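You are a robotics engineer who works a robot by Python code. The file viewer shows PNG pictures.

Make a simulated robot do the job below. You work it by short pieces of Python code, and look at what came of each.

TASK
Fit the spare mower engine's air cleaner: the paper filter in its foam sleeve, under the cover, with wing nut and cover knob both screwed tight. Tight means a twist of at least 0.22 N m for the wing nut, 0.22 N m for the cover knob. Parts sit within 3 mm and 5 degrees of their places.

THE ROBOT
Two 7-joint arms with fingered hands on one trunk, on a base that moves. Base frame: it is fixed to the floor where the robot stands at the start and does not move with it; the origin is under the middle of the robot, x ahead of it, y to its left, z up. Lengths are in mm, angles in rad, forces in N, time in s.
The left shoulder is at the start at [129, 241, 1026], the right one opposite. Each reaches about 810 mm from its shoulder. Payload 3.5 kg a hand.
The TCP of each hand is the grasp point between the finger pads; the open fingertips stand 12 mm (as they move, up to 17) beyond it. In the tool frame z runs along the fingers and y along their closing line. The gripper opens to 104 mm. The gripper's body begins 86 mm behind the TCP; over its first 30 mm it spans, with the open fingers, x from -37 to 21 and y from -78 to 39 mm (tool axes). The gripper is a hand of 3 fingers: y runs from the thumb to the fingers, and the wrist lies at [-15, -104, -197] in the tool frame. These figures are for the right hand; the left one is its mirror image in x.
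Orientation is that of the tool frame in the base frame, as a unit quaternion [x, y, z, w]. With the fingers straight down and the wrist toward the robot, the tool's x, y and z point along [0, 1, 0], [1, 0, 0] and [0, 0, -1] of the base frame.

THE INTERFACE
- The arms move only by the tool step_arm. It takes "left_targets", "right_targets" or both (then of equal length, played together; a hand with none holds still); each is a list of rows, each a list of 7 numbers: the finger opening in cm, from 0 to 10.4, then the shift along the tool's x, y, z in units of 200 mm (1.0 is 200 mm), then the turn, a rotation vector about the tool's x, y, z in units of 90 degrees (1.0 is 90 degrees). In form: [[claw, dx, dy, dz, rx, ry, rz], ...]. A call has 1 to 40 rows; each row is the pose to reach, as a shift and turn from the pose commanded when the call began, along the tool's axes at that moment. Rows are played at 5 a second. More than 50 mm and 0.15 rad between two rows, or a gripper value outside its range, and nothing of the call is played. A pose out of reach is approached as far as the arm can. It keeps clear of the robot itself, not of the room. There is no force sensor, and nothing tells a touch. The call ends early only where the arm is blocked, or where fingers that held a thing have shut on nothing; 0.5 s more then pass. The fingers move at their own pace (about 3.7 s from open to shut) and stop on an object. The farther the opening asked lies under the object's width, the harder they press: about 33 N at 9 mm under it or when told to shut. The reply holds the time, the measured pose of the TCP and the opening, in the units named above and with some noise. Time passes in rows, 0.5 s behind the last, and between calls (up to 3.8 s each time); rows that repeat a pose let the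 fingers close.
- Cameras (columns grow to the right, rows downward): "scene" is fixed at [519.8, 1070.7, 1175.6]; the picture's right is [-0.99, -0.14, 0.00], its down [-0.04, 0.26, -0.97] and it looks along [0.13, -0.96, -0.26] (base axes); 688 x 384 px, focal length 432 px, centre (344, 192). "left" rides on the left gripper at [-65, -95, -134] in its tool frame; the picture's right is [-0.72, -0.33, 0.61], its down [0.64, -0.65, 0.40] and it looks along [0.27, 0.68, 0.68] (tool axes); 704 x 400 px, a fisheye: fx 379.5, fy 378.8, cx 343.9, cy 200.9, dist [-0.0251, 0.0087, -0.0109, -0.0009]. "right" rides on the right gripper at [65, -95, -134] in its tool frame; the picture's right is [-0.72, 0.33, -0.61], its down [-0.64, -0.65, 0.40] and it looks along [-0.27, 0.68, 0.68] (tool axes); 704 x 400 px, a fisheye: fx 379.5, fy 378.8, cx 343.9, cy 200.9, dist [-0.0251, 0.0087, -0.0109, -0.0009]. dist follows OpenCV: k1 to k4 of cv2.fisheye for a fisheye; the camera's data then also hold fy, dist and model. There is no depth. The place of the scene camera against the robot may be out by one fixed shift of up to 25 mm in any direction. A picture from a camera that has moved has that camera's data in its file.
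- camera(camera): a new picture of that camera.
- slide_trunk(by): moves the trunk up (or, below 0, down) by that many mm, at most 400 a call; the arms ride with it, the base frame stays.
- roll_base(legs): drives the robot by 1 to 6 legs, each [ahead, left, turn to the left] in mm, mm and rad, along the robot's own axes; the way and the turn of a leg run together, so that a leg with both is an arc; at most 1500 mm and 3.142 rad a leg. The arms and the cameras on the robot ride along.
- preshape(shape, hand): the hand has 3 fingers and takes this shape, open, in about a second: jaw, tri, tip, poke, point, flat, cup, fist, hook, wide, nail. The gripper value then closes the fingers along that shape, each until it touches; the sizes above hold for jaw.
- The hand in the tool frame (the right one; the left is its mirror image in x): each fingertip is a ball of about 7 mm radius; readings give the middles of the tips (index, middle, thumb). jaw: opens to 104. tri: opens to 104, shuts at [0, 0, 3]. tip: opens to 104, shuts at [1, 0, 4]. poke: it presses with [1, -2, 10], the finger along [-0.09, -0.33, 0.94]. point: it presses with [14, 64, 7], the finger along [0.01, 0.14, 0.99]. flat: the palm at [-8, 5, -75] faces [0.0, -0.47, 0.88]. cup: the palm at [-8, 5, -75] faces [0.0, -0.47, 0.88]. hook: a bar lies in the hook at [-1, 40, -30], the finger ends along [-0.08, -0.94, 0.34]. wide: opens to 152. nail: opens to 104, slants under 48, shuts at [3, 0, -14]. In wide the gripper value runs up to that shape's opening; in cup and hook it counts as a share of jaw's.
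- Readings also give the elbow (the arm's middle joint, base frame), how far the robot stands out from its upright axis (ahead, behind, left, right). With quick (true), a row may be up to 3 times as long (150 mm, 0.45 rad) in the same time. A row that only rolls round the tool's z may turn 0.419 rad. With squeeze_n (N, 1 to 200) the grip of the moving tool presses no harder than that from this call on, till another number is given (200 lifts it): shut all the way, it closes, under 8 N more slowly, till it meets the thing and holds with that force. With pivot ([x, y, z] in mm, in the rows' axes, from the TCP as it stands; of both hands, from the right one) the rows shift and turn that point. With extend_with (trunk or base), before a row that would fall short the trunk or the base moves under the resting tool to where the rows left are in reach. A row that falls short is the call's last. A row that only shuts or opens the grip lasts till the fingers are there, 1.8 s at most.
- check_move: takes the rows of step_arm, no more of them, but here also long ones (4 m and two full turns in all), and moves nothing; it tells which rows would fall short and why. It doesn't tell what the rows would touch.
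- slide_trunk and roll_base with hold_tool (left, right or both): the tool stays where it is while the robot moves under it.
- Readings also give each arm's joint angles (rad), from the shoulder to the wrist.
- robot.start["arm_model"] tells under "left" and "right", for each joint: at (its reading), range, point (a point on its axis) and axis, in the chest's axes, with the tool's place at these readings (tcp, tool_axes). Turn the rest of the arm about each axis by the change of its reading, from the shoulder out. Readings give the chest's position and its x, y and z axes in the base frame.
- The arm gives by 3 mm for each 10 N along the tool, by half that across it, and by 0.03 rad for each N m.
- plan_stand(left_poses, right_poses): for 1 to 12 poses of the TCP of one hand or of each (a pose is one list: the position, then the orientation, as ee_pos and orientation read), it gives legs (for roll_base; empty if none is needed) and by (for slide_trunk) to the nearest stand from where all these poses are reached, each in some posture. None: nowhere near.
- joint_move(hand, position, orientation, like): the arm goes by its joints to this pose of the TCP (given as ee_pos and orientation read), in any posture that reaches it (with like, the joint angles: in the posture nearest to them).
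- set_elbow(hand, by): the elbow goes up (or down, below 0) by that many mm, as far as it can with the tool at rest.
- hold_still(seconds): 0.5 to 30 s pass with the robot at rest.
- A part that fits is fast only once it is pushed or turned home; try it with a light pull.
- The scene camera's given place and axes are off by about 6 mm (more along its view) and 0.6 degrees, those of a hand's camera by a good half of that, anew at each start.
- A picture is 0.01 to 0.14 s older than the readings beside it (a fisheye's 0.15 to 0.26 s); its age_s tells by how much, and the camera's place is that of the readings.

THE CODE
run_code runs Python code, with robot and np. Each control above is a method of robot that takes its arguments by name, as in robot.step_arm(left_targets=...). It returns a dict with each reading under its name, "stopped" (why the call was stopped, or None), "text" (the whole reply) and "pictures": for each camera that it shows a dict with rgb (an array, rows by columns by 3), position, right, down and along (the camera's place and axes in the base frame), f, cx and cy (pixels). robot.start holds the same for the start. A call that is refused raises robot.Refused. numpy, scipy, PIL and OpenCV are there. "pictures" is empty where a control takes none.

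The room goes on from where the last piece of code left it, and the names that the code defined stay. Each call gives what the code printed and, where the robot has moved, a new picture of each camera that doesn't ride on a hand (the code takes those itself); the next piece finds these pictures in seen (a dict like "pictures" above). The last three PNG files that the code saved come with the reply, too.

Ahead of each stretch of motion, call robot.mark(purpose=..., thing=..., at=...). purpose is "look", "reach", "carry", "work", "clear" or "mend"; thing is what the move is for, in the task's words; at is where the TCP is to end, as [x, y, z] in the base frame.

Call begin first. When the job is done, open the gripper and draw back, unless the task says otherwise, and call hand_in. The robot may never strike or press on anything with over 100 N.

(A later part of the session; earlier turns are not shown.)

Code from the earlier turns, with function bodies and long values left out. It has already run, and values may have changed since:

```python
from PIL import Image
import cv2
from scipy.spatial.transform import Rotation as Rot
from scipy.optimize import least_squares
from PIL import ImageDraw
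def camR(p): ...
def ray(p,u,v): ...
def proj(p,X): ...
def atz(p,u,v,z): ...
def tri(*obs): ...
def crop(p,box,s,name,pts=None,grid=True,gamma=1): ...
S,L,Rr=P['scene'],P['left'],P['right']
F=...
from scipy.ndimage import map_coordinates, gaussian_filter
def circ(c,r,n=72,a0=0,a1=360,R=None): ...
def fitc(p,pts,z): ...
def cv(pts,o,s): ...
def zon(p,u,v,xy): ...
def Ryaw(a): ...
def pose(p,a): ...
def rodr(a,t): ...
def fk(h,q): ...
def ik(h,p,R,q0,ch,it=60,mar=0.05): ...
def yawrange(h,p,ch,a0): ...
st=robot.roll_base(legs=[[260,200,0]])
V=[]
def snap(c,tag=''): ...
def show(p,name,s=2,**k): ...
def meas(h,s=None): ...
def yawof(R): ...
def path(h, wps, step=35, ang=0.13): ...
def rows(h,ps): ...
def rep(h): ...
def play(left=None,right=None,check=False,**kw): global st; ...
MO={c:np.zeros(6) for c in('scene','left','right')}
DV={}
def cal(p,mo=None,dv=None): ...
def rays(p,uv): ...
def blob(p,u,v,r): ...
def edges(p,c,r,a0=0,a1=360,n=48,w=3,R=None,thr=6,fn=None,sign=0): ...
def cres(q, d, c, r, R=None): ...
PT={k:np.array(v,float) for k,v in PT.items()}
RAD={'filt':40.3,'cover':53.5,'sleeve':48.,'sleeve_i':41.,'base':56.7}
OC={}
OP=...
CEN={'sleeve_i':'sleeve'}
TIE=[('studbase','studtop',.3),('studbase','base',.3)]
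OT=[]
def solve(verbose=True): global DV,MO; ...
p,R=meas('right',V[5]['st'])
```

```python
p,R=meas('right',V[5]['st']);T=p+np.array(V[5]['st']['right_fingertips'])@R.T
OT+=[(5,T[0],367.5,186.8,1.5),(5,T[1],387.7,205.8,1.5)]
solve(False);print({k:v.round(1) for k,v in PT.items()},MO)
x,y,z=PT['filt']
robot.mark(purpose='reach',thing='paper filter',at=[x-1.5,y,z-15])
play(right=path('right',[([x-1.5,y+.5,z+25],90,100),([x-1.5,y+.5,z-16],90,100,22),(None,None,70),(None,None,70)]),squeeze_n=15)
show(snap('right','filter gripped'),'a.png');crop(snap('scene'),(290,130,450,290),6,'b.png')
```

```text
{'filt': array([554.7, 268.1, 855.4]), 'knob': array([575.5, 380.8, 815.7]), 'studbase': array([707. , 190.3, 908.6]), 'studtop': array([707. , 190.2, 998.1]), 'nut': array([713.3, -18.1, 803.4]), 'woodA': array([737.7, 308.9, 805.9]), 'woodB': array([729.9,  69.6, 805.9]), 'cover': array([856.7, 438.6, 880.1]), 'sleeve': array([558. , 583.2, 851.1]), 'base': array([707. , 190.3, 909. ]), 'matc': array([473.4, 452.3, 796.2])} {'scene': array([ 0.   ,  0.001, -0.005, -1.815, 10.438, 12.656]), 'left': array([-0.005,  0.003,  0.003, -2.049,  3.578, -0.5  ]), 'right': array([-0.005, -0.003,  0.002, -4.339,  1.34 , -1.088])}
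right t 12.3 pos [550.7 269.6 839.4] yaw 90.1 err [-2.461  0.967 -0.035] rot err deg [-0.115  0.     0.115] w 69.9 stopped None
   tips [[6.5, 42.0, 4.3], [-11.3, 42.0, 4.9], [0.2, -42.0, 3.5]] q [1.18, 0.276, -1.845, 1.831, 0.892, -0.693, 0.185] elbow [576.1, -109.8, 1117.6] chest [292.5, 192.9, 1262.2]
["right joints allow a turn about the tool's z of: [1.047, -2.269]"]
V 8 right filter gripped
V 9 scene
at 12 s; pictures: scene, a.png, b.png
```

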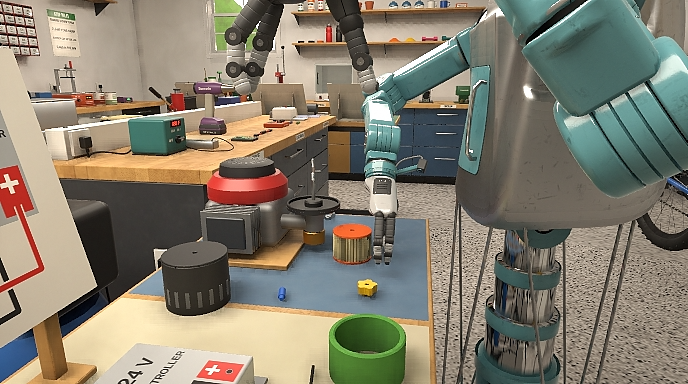

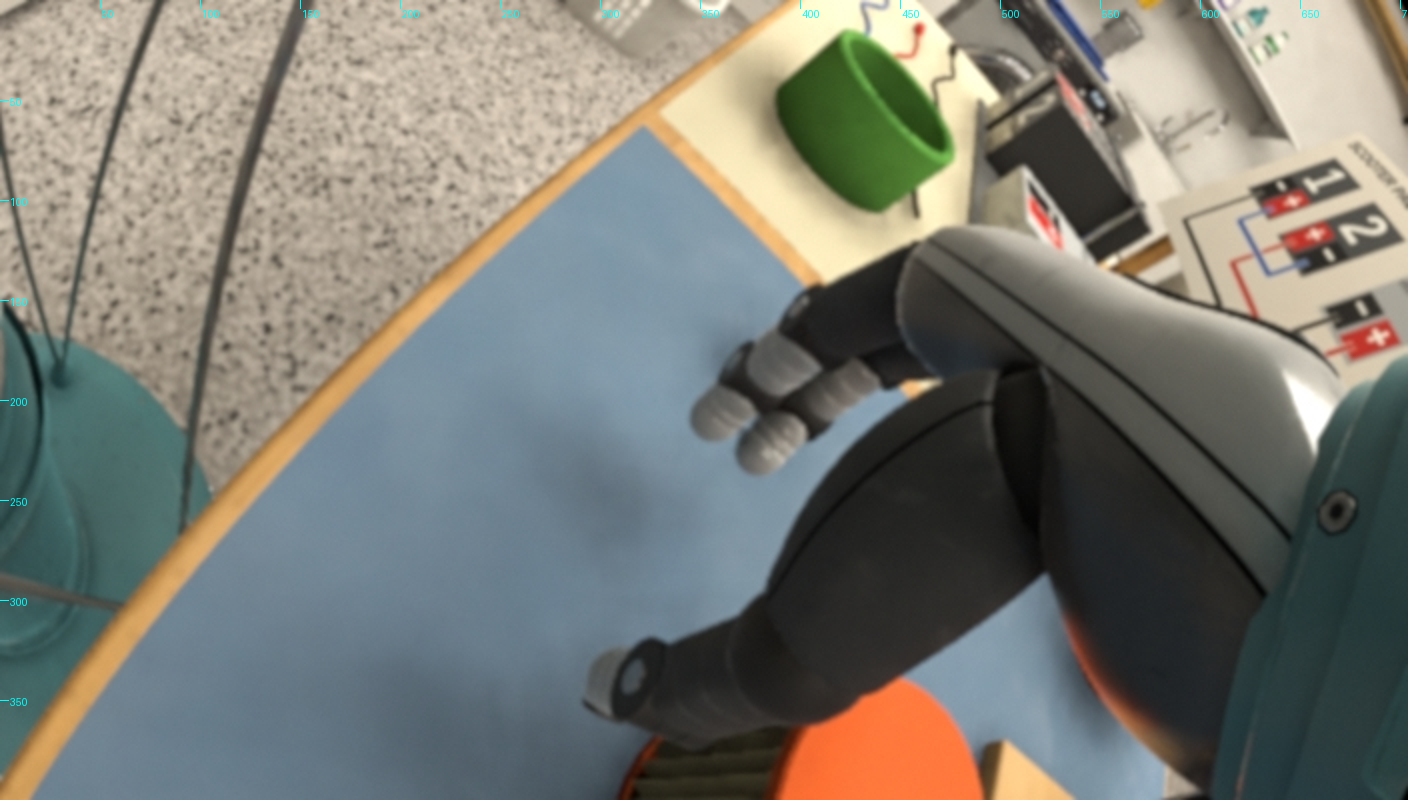

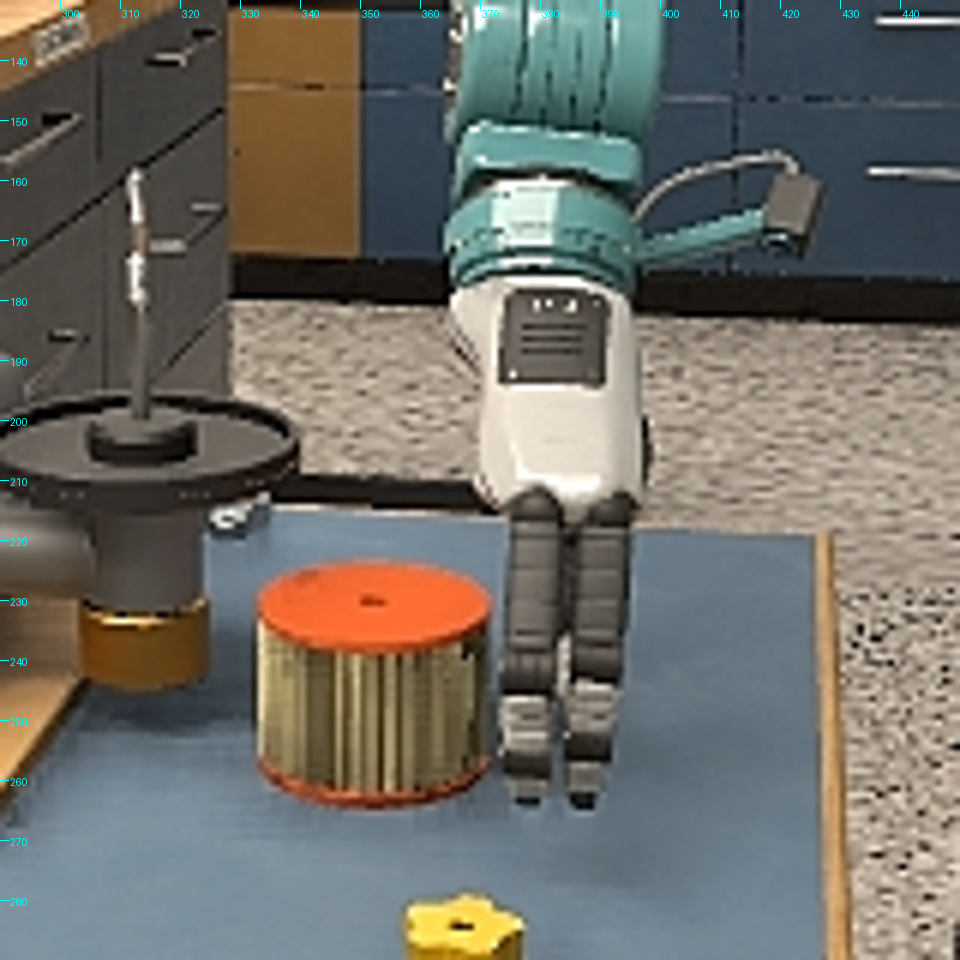

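```python
u,v=blob(V[9],352.2,230,4.5);print('filter now',atz(cal(V[9]),u,v,PT['filt'][2]))
def toolview(p,h,name,x=0,yr=(-100,100),zr=(-110,30),s=6):
    t,R=meas(h,p['st']);q=cal(p);zz,yy=np.mgrid[zr[0]:zr[1]:1/s,yr[0]:yr[1]:1/s]
    X=t+np.c_[np.full(yy.size,x),yy.ravel(),zz.ravel()]@R.T;uv=proj(q,X)
    a=cv2.remap(p['rgb'],(uv[:,0]-.5).reshape(yy.shape).astype('f4'),(uv[:,1]-.5).reshape(yy.shape).astype('f4'),cv2.INTER_CUBIC)
    im=Image.fromarray(a);d=ImageDraw.Draw(im)
    for y in range(yr[0],yr[1],10):
        d.text(((y-yr[0])*s,0),str(y),fill='cyan')
        for z in range(zr[0],zr[1],10):
            d.ellipse([(y-yr[0])*s-1,(z-zr[0])*s-1,(y-yr[0])*s+1,(z-zr[0])*s+1],fill='cyan');d.text((0,(z-zr[0])*s),str(z),fill='cyan')
    im.save(name)
toolview(V[9],'left','a.png');toolview(V[0],'left','b.png')
show(snap('left','after miss'),'c.png')
print(st['text'])
```

```text
filter now [620.717 223.088 855.435]
V 10 left after miss
time_s: 12.3
left_ee_pos: [615.3, 643.2, 1157.0]
left_orientation: [0.706, 0.708, 0.0, 0.001]
left_width: 103.7
left_shape: jaw
left_fingertips: [[-6.1, 58.4, 3.0], [11.0, 59.0, 3.9], [-0.6, -58.4, 2.2]]
left_joint angles: [0.204, 1.051, 0.686, 2.201, 1.253, -1.899, 0.276]
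left_elbow: [347.4, 702.3, 1128.9]
right_ee_pos: [550.7, 269.6, 839.4]
right_orientation: [-0.001, 1.0, -0.001, 0.0]
right_width: 69.9
right_shape: jaw
right_fingertips: [[6.5, 42.0, 4.3], [-11.3, 42.0, 4.9], [0.2, -42.0, 3.5]]
right_joint angles: [1.18, 0.276, -1.845, 1.831, 0.892, -0.693, 0.185]
right_elbow: [576.1, -109.8, 1117.6]
right joints allow a turn about the tool's z of: [1.047, -2.269]
trunk travel left (down, up): [-356.0, 398.0]
robot x, y, heading: [265.6, 190.1, 0.003]
stands out: [431.0, 240.0, 581.0, 354.0]
chest position: [292.5, 192.9, 1262.2]
chest axes: [[0.9962, 0.0015, -0.0867], [-0.0015, 1.0, 0.0], [0.0867, 0.0001, 0.9962]]
at 12 s; pictures: a.png, b.png, c.png
```

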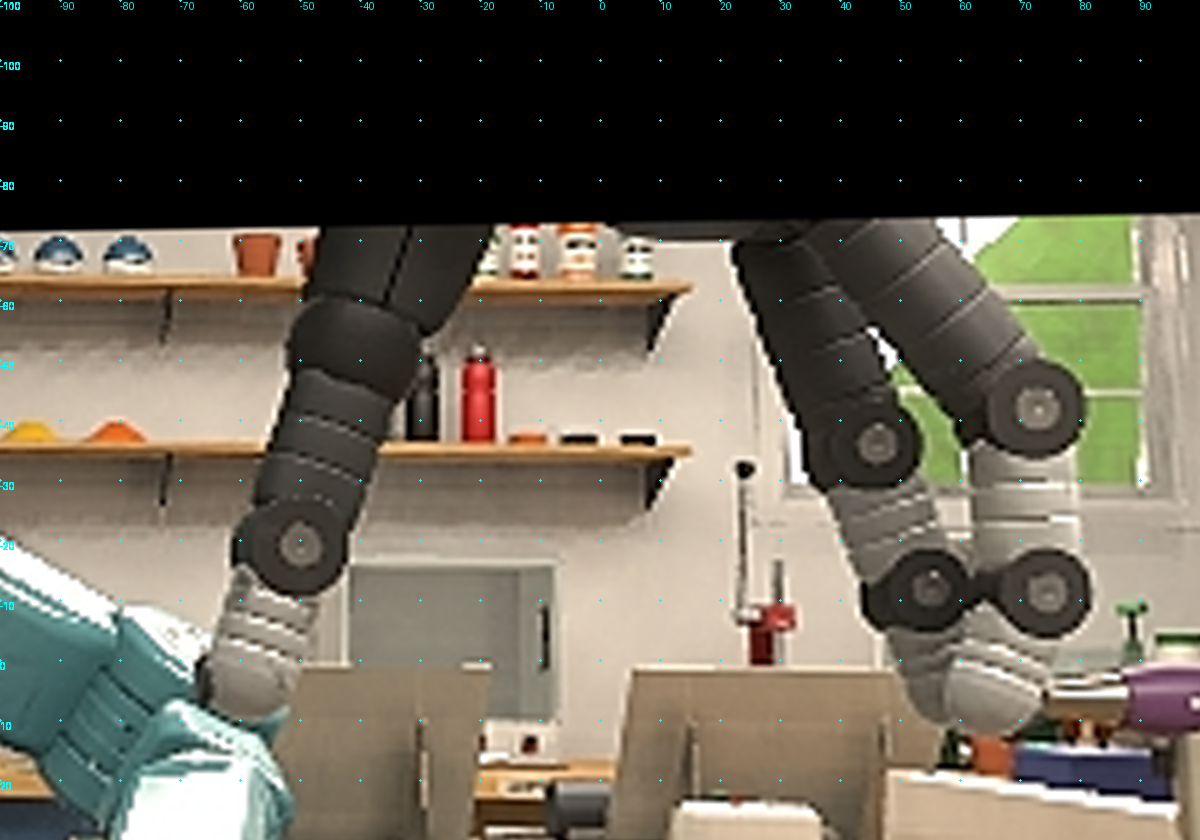

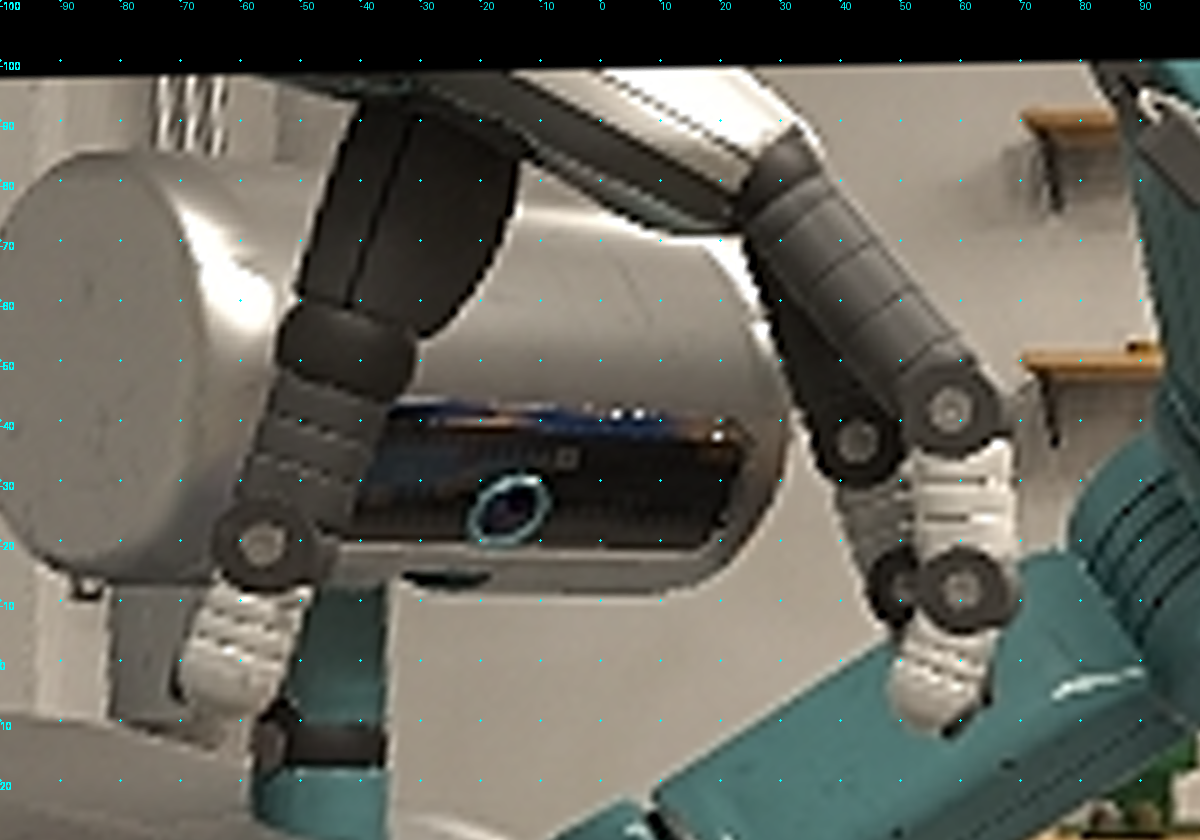

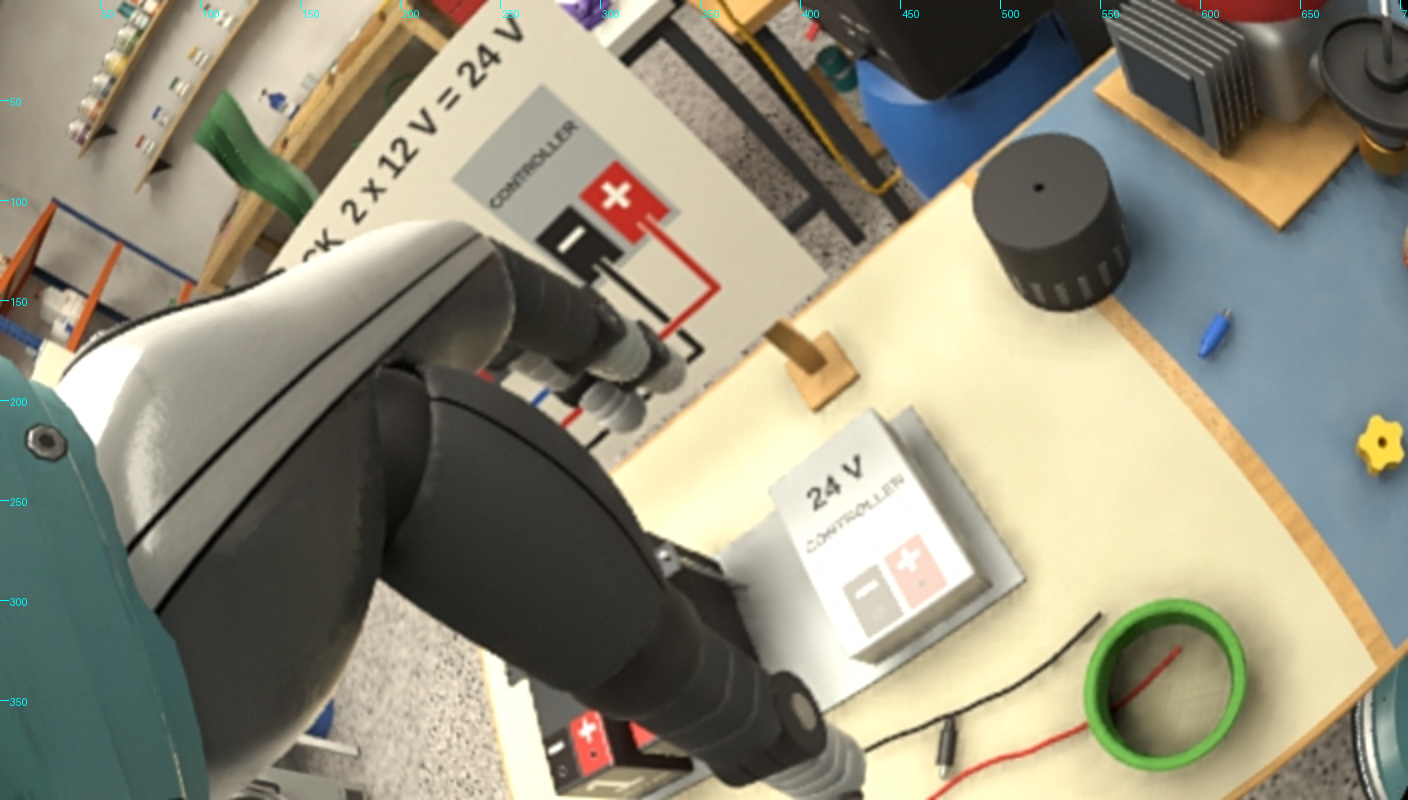

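```python
robot.mark(purpose='mend',thing='paper filter',at=[620,223,885])
play(right=path('right',[([553,268,875],90,104,20),([580,250,890],90,104),([620,223,885],90,104,25)]))
p=snap('right','over filter2');show(p,'a.png');crop(snap('scene'),(290,170,400,280),8,'b.png');crop(V[9],(360,235,400,275),20,'c.png')
```

```text
right t 14.6 pos [619.1 223.6 883.3] yaw 90.1 err [-0.9  0.6 -1.7] rot err deg [-0.115  0.     0.115] w 98.0 stopped None
   tips [[5.8, 58.1, 3.2], [-11.6, 59.0, 3.7], [-0.5, -59.3, 1.0]] q [1.342, 0.412, -1.808, 1.808, 1.279, -0.654, -0.138] elbow [587.7, -143.0, 1164.1] chest [292.5, 192.9, 1262.2]
["right joints allow a turn about the tool's z of: [1.92, -2.793]"]
V 11 right over filter2
V 12 scene
at 15 s; pictures: scene, a.png, b.png, c.png
```

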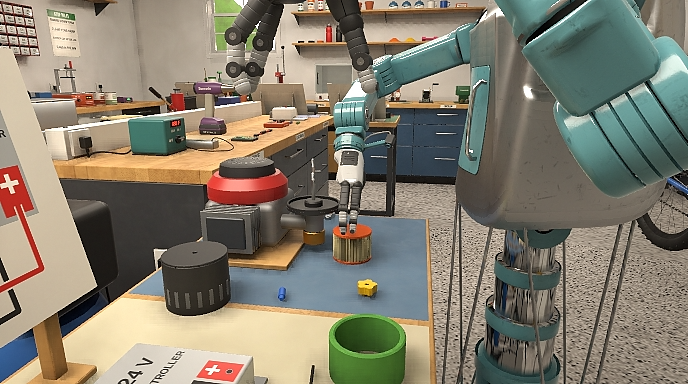

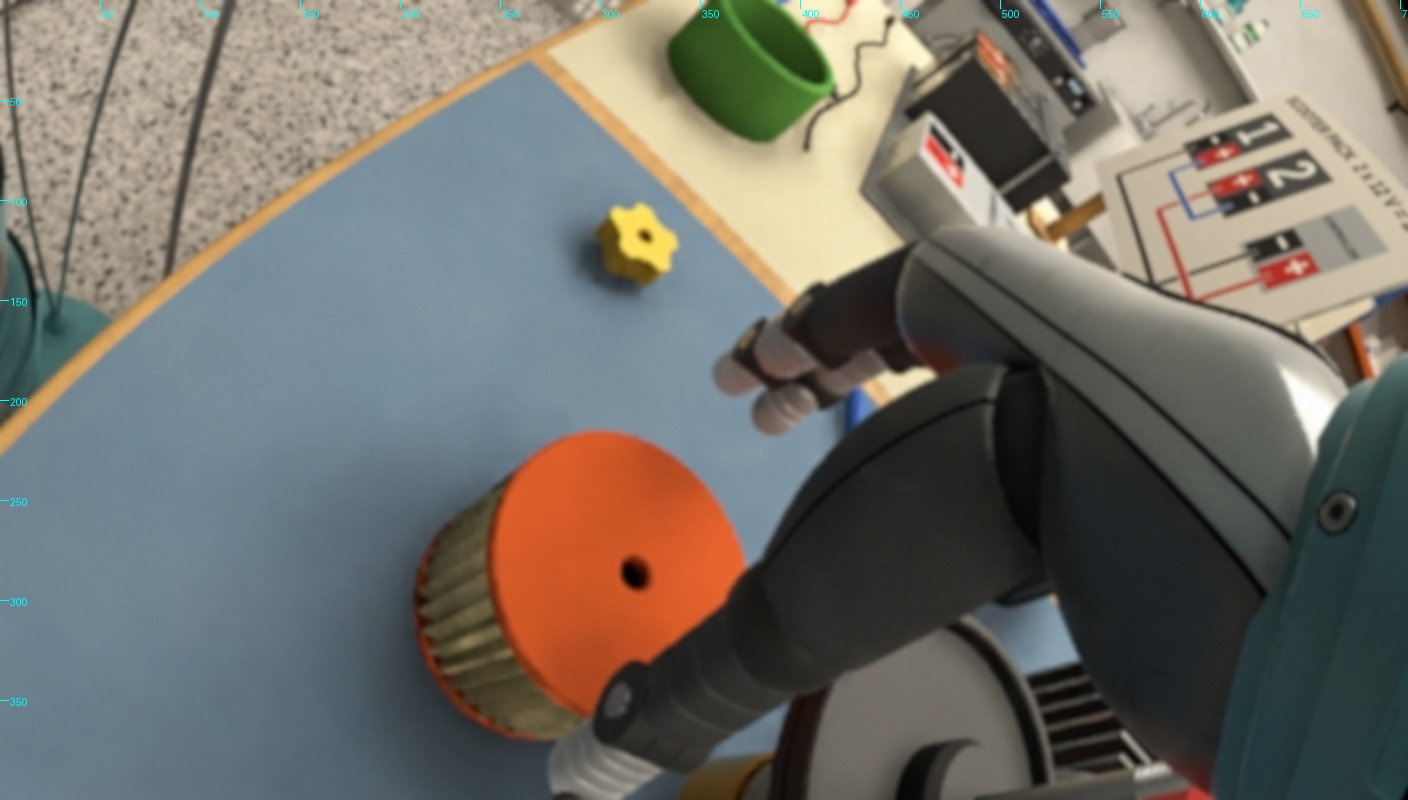

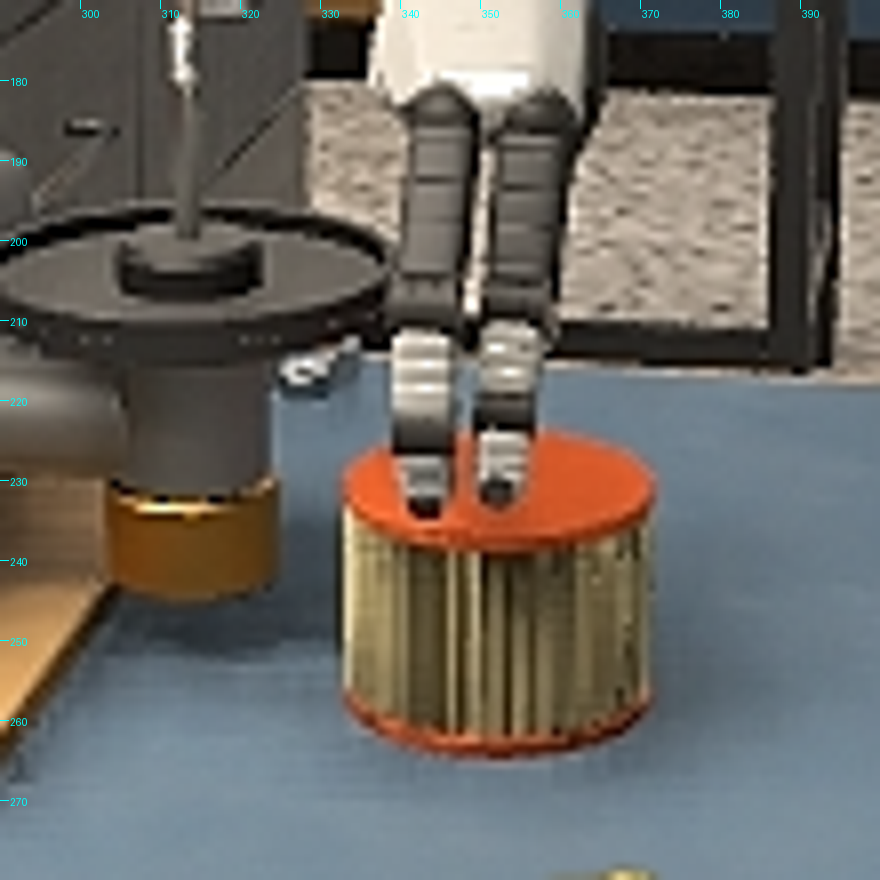

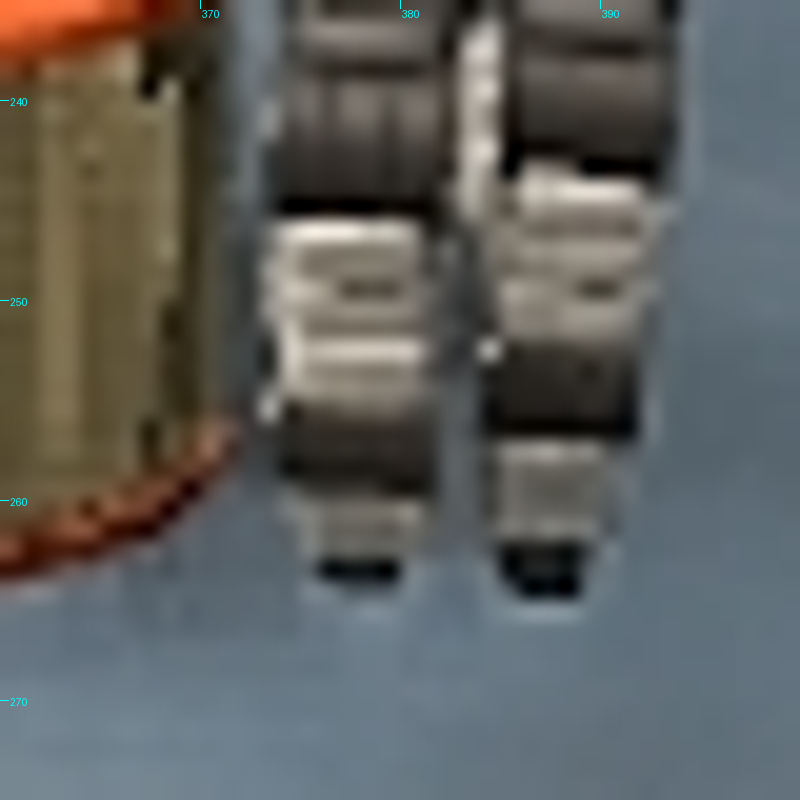

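```python
def tips(i,h):
    p,R=meas(h,V[i]['st']);return p+np.array(V[i]['st'][h+'_fingertips'])@R.T
PT['filt2']=np.array([620.7,223,855.4]);RAD['filt2']=40.
OP+=[(9,'filt2',*blob(V[9],352.2,230,4.5),.5),(11,'filt2',*blob(V[11],318,286.5,12),.5),(11,'knob',*blob(V[11],322.7,118,6),.5),(11,'matc',266,30.5,1),(8,'matc',322,62.5,1),(8,'woodA',501,370,1.5)]
T=tips(9,'right');OT+=[(9,T[0],387.2,261.4,.7),(9,T[1],377.9,261.2,.7)]
T=tips(12,'right');OT+=[(12,T[0],352.5,230,.7),(12,T[1],343,230.8,.7)]
T=tips(8,'right');OT+=[(8,T[0],357.2,208.7,1.5),(8,T[1],380,225.5,1.5)]
T=tips(11,'right');OT+=[(11,T[0],367.3,186.8,1.5),(11,T[1],387,207,1.5)]
solve(False)
for i in (9,11): OC[i,'filt2']=edges(V[i],PT['filt2'],40,w=3)
solve()
p,R=meas('right');print('in tool',R.T@(PT['filt2']-p))
print('bottom',[ (z,cres(cal(V[11]),rays(V[11],edges(V[11],PT['filt2']-[0,0,60],40,180,280,w=5)),PT['filt2']-[0,0,z],40).mean()) for z in (58,60,62)])
```

```text
pt 1 studbase [-0.295  1.364]
  pt 1 woodA [-1.31   0.587]
  pt 5 matc [1.532 0.236]
  c 0 filt 48 mean 0.33 sd 0.55;  c 1 filt 48 mean 0.16 sd 0.31;  c 2 filt 37 mean -0.00 sd 0.27;  c 5 filt 47 mean -0.11 sd 0.41;  c 1 cover 47 mean 0.30 sd 0.74;  c 3 cover 42 mean -0.03 sd 0.42;  c 4 cover 47 mean -0.06 sd 0.47;  c 0 sleeve 41 mean -0.58 sd 1.30;  c 0 sleeve_i 45 mean 0.00 sd 1.27;  c 1 sleeve 45 mean -0.07 sd 0.84;  c 1 sleeve_i 43 mean 0.49 sd 1.07;  c 3 sleeve 48 mean 0.15 sd 0.60;  c 3 sleeve_i 46 mean -0.16 sd 0.55;  c 5 sleeve 35 mean -0.27 sd 1.50;  c 5 sleeve_i 41 mean 0.36 sd 1.04;  c 9 filt2 47 mean 0.30 sd 0.70;  c 11 filt2 33 mean -0.06 sd 0.67;  tip 5 [0.918 1.392]
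  tip 5 [-1.603 -0.369]
  tip 9 [ 0.195 -0.616]
  tip 9 [-0.151 -0.668]
  tip 12 [-0.129  0.507]
  tip 12 [ 0.277 -0.326]
  tip 8 [-3.477 -3.03 ]
  tip 8 [-4.116  0.931]
  tip 11 [0.441 0.79 ]
  tip 11 [ 1.448 -0.739]

scene [ 0.007  0.069 -0.119] [-1.602  7.443 18.813] +- [3.048 3.052 3.223]
left [-0.22   0.194  0.193] [-1.212  1.111 -0.488] +- [1.802 1.805 1.595]
right [-0.11  -0.124  0.024] [-4.791  1.474 -1.716] +- [0.84  0.853 0.989]
filt [555.2 267.3 858.6] +- [0.6 0.8 0.8]
knob [576.3 379.3 819.3] +- [0.7 1.  0.9]
studbase [706.9 190.5 911.6] +- [0.8 0.7 1.7]
studtop [ 706.9  190.5 1000.3] +- [0.8 0.7 1.5]
nut [713.1 -17.1 807.2] +- [1.5 1.3 1.9]
woodA [737.3 307.8 810.4] +- [1.2 1.1 1.5]
woodB [729.8  70.1 809.6] +- [3.3 1.6 4.2]
cover [854.8 436.9 884.2] +- [1.3 1.2 1.3]
sleeve [558.8 580.5 854.7] +- [1.1 1.4 1.1]
base [706.9 190.5 909. ] +- [  0.8   0.8 300. ]
matc [475.9 450.9 799.8] +- [1.  1.6 1.4]
filt2 [620.3 222.6 858.4] +- [0.6 0.8 0.8]
{'filt': np.float64(39.74), 'cover': np.float64(51.53), 'sleeve': np.float64(47.19), 'sleeve_i': np.float64(40.75), 'base': np.float64(56.7), 'filt2': np.float64(39.87)}
in tool [-1.228 -0.946 24.901]
bottom [(58, np.float64(0.7043061426264868)), (60, np.float64(-0.23803885730851296)), (62, np.float64(-1.1553379710710006))]
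at 15 s; pictures: none, as the robot has not moved
```

```python
robot.mark(purpose='reach',thing='paper filter',at=[620,222.5,853.5])
play(right=path('right',[([620.3,222.5,853.5],90,98,11)]))
if np.linalg.norm(meas('right')[0]-[619.6,222.6,853.5])<2.5:
    play(right=path('right',[(None,None,68),(None,None,68)]),squeeze_n=7)
p=snap('right','grip filter2');show(p,'a.png');crop(snap('scene'),(290,170,400,280),8,'b.png')
```

```text
right t 16.6 pos [619.6 223.  853.5] yaw 90.1 err [-0.7  0.5  0. ] rot err deg [-0.115  0.     0.115] w 97.3 stopped None
   tips [[5.4, 56.7, 3.8], [-11.4, 56.8, 4.1], [0.5, -57.3, 2.5]] q [1.297, 0.393, -1.848, 1.742, 1.26, -0.597, -0.173] elbow [579.8, -140.6, 1151.3] chest [293.8, 191.4, 1262.3]
["right joints allow a turn about the tool's z of: [2.094, -2.793]"]
right t 17.9 pos [619.5 223.  853.4] yaw 90.1 err [-0.8  0.5 -0.1] rot err deg [-0.115  0.     0.115] w 71.8 stopped None
   tips [[6.2, 43.7, 4.3], [-10.8, 44.9, 3.6], [0.2, -43.9, 3.0]] q [1.297, 0.393, -1.848, 1.742, 1.26, -0.597, -0.173] elbow [579.8, -140.6, 1151.3] chest [293.8, 191.5, 1262.3]
["right joints allow a turn about the tool's z of: [2.094, -2.793]"]
V 13 right grip filter2
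V 14 scene
at 18 s; pictures: scene, a.png, b.png
```

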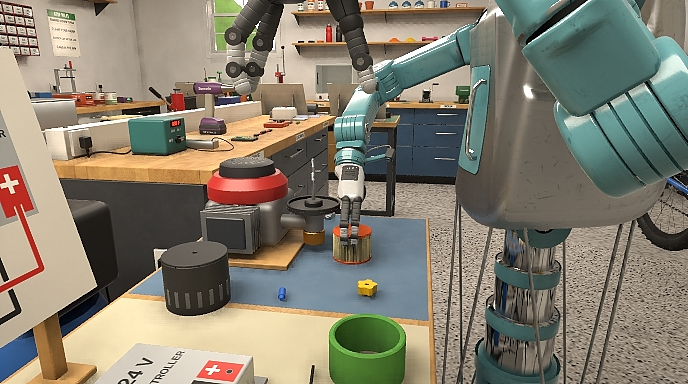

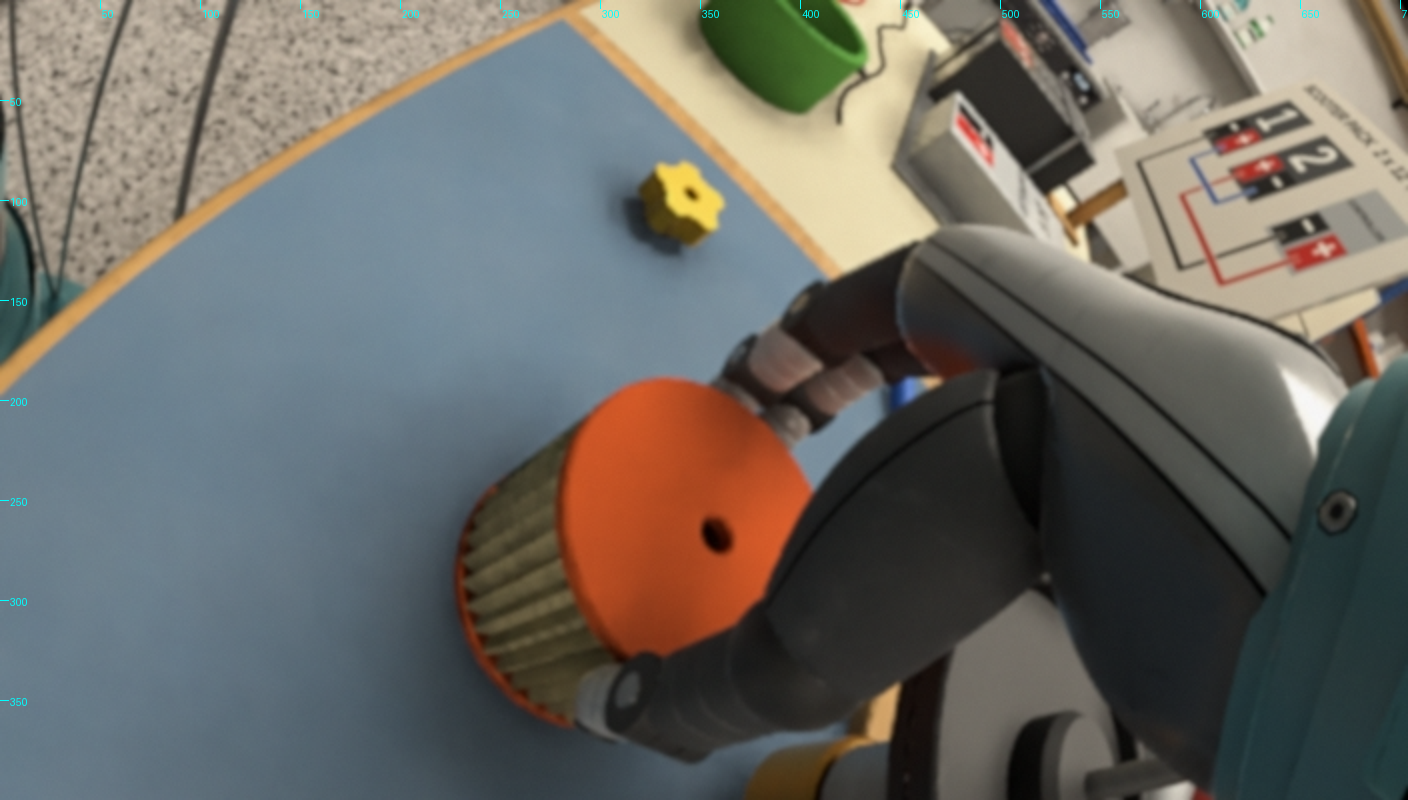

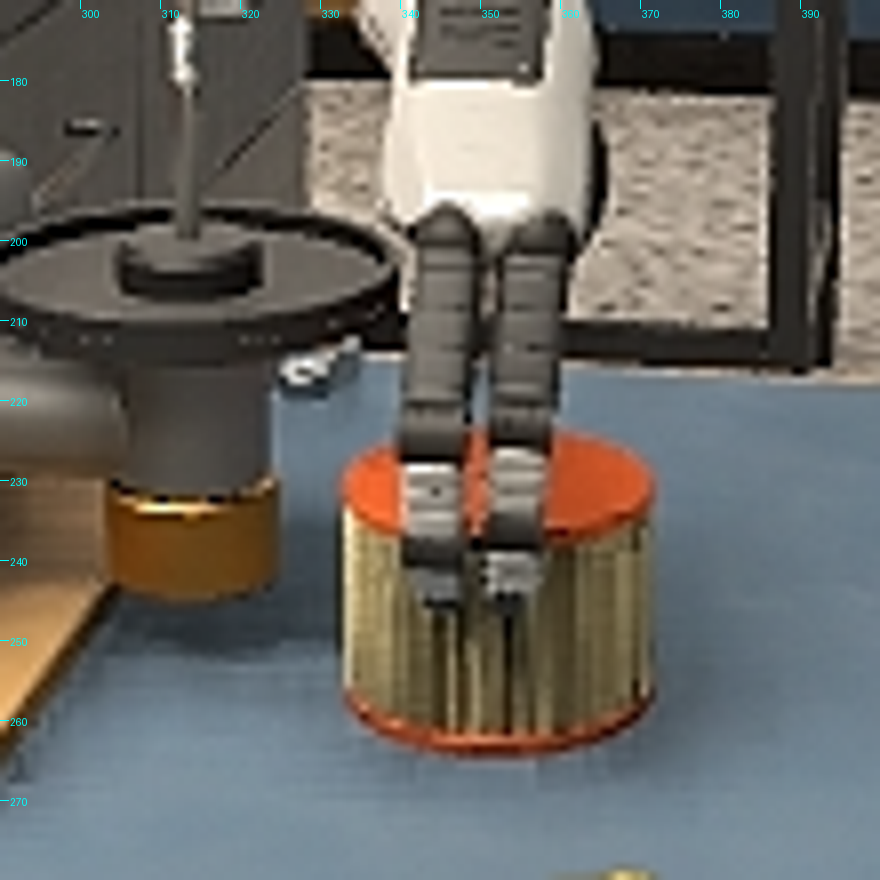

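```python
robot.mark(purpose='carry',thing='paper filter',at=[707,190,1075])
play(right=path('right',[([617,224,861],None,None),([600,229,880],None,None,13)]),squeeze_n=10)
p=snap('right','lift filter');show(p,'a.png');crop(snap('scene'),(290,170,400,280),8,'b.png')
print(blob(V[13],358.5,267.5,14),blob(p,358.5,267.5,14))
```

```text
right t 18.9 pos [599.5 226.5 879.1] yaw 90.1 err [-0.5 -2.5 -0.9] rot err deg [-0.115  0.     0.115] w 70.9 stopped None
   tips [[6.6, 43.4, 4.1], [-10.8, 43.6, 4.1], [0.2, -43.9, 3.0]] q [1.325, 0.412, -1.82, 1.866, 1.173, -0.663, -0.031] elbow [585.7, -144.1, 1158.0] chest [293.7, 191.5, 1262.3]
["right joints allow a turn about the tool's z of: [2.793, -2.967]"]
V 15 right lift filter
V 16 scene 
(np.float64(358.22461981842656), np.float64(267.89670238759226)) (np.float64(358.1736431093728), np.float64(269.58906999929707))
at 19 s; pictures: scene, a.png, b.png
```

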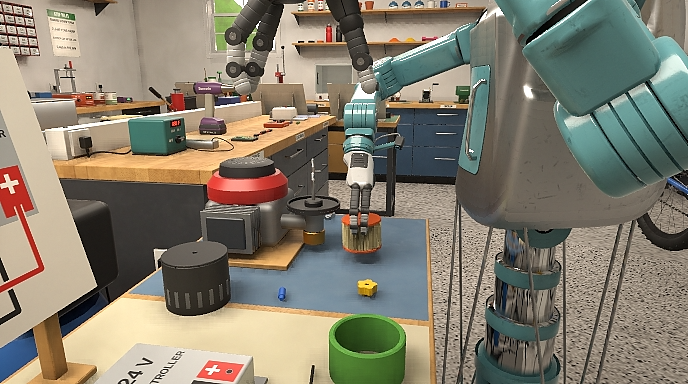

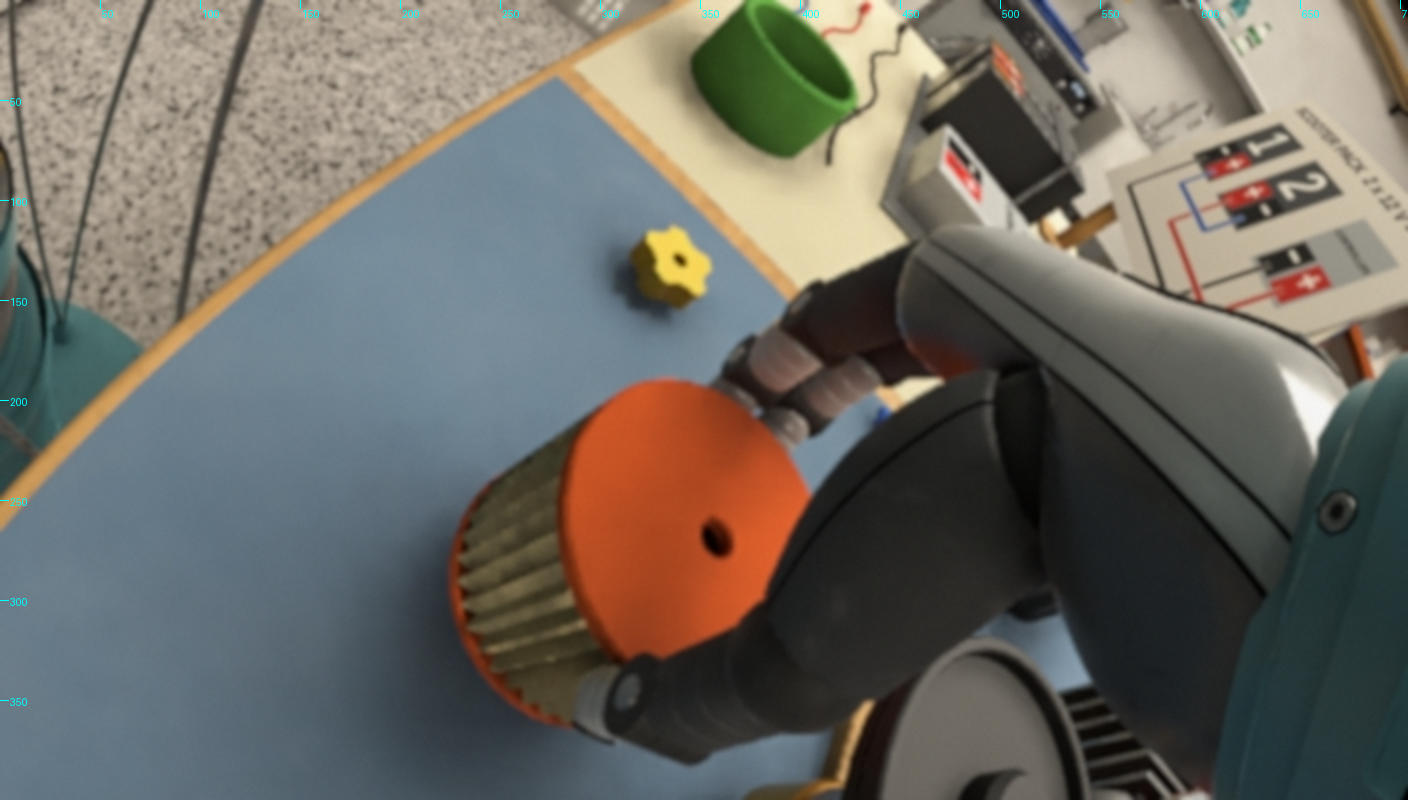

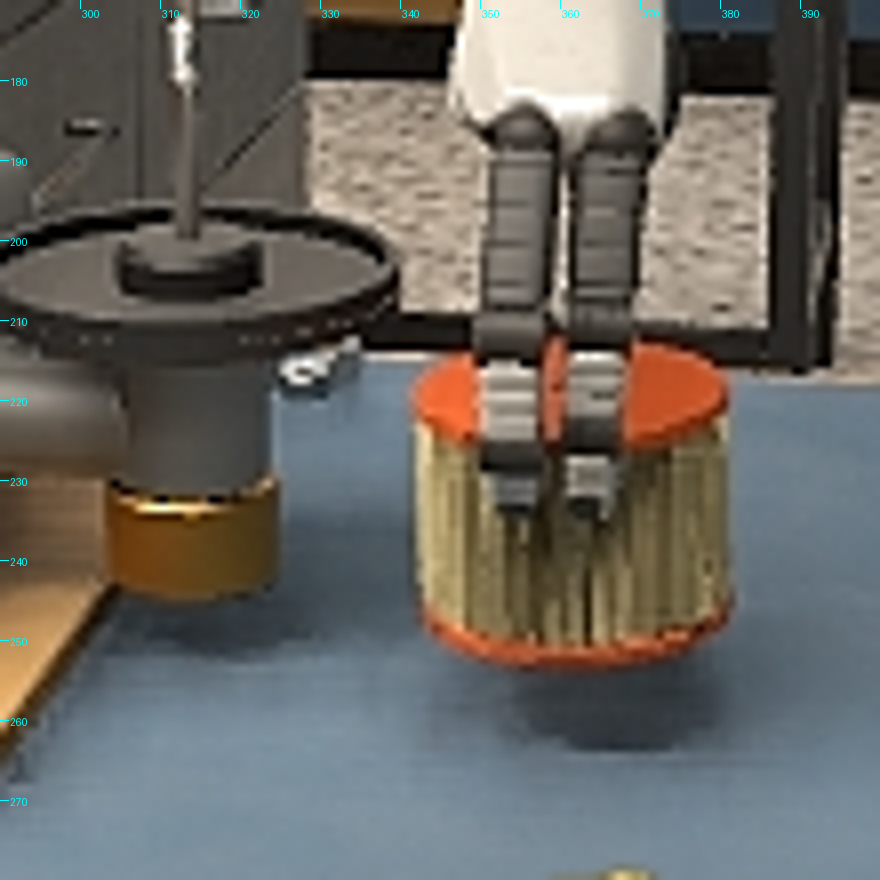

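```python
play(right=path('right',[([600,228,1010],None,None,33),([612,224,1048],None,None),([640,214,1074],None,None),([706,190.5,1074],None,None,25)]))
p=snap('right','filter over stud');show(p,'a.png');crop(snap('scene'),(260,105,370,225),8,'b.png')
print(blob(p,358.5,267.5,14))
```

```text
right t 21.6 pos [ 703.5  191.1 1074.5] yaw 90.1 err [-2.5  0.6  0.5] rot err deg [0.229 0.229 0.115] w 70.8 stopped None
   tips [[6.6, 43.4, 4.1], [-10.8, 43.6, 4.1], [0.2, -43.9, 3.0]] q [1.63, 0.485, -1.501, 1.689, 1.812, -1.031, -0.431] elbow [594.2, -162.5, 1256.9] chest [293.9, 191.4, 1262.2]
["right joints allow a turn about the tool's z of: [3.665, -2.443]"]
V 17 right filter over stud
V 18 scene 
(np.float64(357.734140209017), np.float64(269.6676692421772))
at 22 s; pictures: scene, a.png, b.png
```

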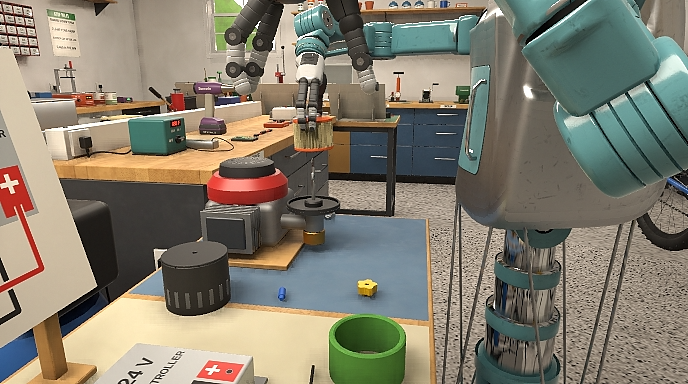

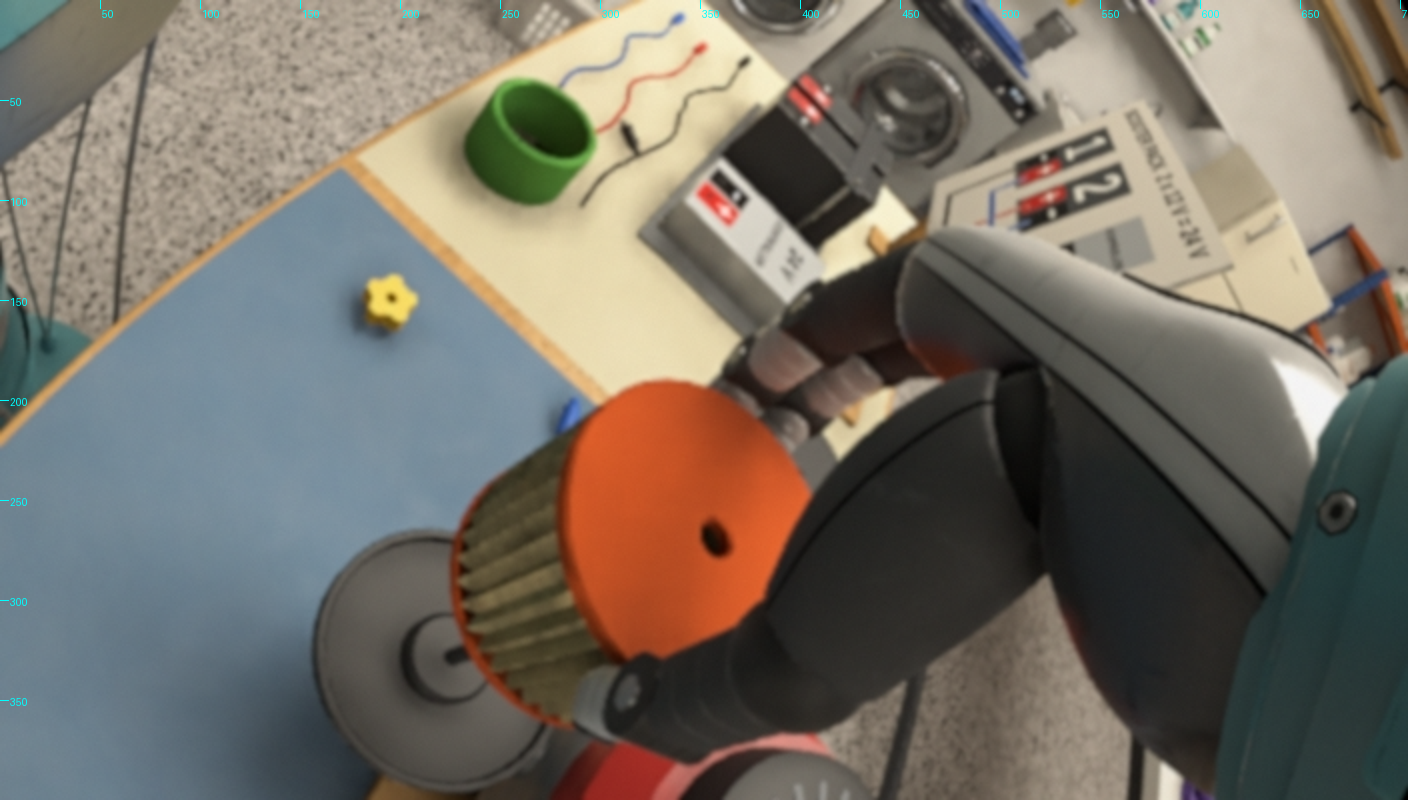

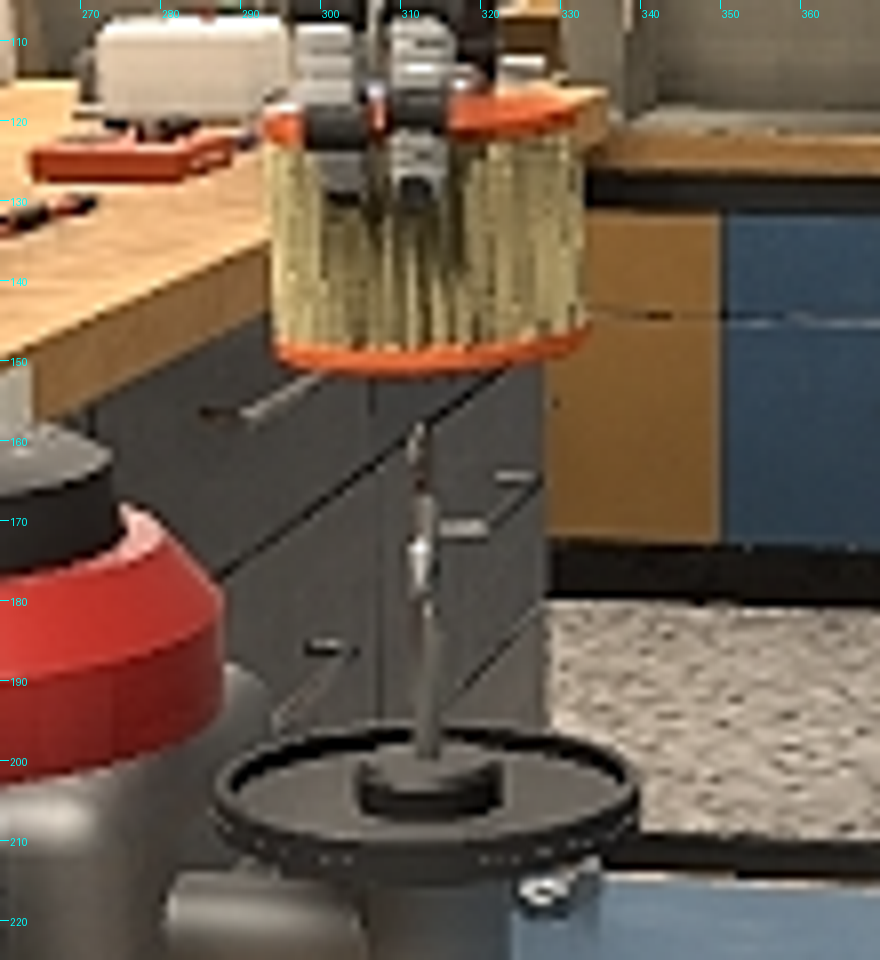

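```python
OP+=[(13,'knob',*blob(V[13],345.7,96.3,6),.5),(13,'filt2',*blob(V[13],358.2,268,14),2),(15,'knob',*blob(V[15],340,130,6),.5),(17,'knob',*blob(V[17],196,149,4.5),.5),(17,'matc',172,83.8,1),(15,'matc',278.5,38,1)]
T=tips(18,'right');OT+=[(18,T[0],312,127.7,.7),(18,T[1],303,127.5,.7)]
solve(False)
def tiltR(a): return Rot.from_rotvec([a[0],a[1],0]).as_matrix()
def fitcyl(obs,c0,holes=(),t0=(0,0)):
    # obs: (view,edge pts,dz,r)
    Q=[(cal(p),rays(p,e),dz,r) for p,e,dz,r in obs]
    def f(x):
        R=tiltR(x[3:]);o=[cres(q,d,x[:3]+R[:,2]*dz,r,R) for q,d,dz,r in Q]
        o+=[(proj(cal(p),x[:3])[0]-uv)*2 for p,uv in holes];return np.concatenate(o+[x[3:]/.2])
    s=least_squares(f,np.r_[c0,t0],loss='soft_l1',f_scale=.5,x_scale=[1,1,1,.02,.02]);print('fit',s.x[:3],'tilt deg',np.degrees(s.x[3:]),'rms %.2f'%np.sqrt(np.mean(s.fun**2)));return s.x
def fitfilt(p,x):
    for w in (6,3):
        R=tiltR(x[3:]);e1=edges(p,x[:3],39.9,75,255,w=w,R=R,n=40);e2=edges(p,x[:3]-59.5*R[:,2],39.9,175,275,w=w,R=R,n=30,fn=lambda a:a[...,2])
        x=fitcyl([(p,e1[:18],0,39.9),(p,e2,-59.5,39.9)],x[:3],[(p,blob(p,*proj(cal(p),x[:3])[0],14))],x[3:])
    return x,np.vstack([e1,e2])
x13,e=fitfilt(V[13],np.r_[PT['filt2'],0,0]);print(x13[:3]-meas('right',V[13]['st'])[0])
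x17,e=fitfilt(V[17],np.r_[meas('right')[0]+[0,0,5],0,0]);print(x17[:3]-meas('right')[0])
q=cal(V[17]);c=PT['studbase'];print(c,PT['studtop'],DV[17])
crop(V[17],(145,180,420,400),5,'a.png',np.vstack([e,proj(q,circ(c,18.3,36)),proj(q,c),proj(q,circ(c-[0,0,6],56.5,72))]))
q=cal(V[4]);crop(V[4],(55,270,200,400),6,'b.png',np.vstack([proj(q,circ(c,18.3,36)),proj(q,c),proj(q,circ(c-[0,0,6],56.5,72))]))
q=cal(V[13]);crop(V[13],(400,280,620,400),6,'c.png',np.vstack([proj(q,circ(c,18.3,36)),proj(q,[c+[0,0,z] for z in range(0,30,3)]),proj(q,circ(c-[0,0,6],56.5,72))]))
```

```text
fit [620.626 222.5   860.491] tilt deg [-0.371  0.256] rms 0.26
fit [620.666 222.498 860.48 ] tilt deg [-0.282  0.39 ] rms 0.23
[ 1.166 -0.502  7.08 ]
fit [ 706.204  191.858 1081.958] tilt deg [0.246 2.151] rms 0.28
fit [ 706.298  191.955 1081.825] tilt deg [0.188 2.193] rms 0.27
[2.798 0.855 7.325]
[706.918 190.864 912.312] [ 706.904  190.808 1001.093] [ 0.003 -0.002  0.    -0.16  -0.215 -0.111]
at 22 s; pictures: a.png, b.png, c.png
```

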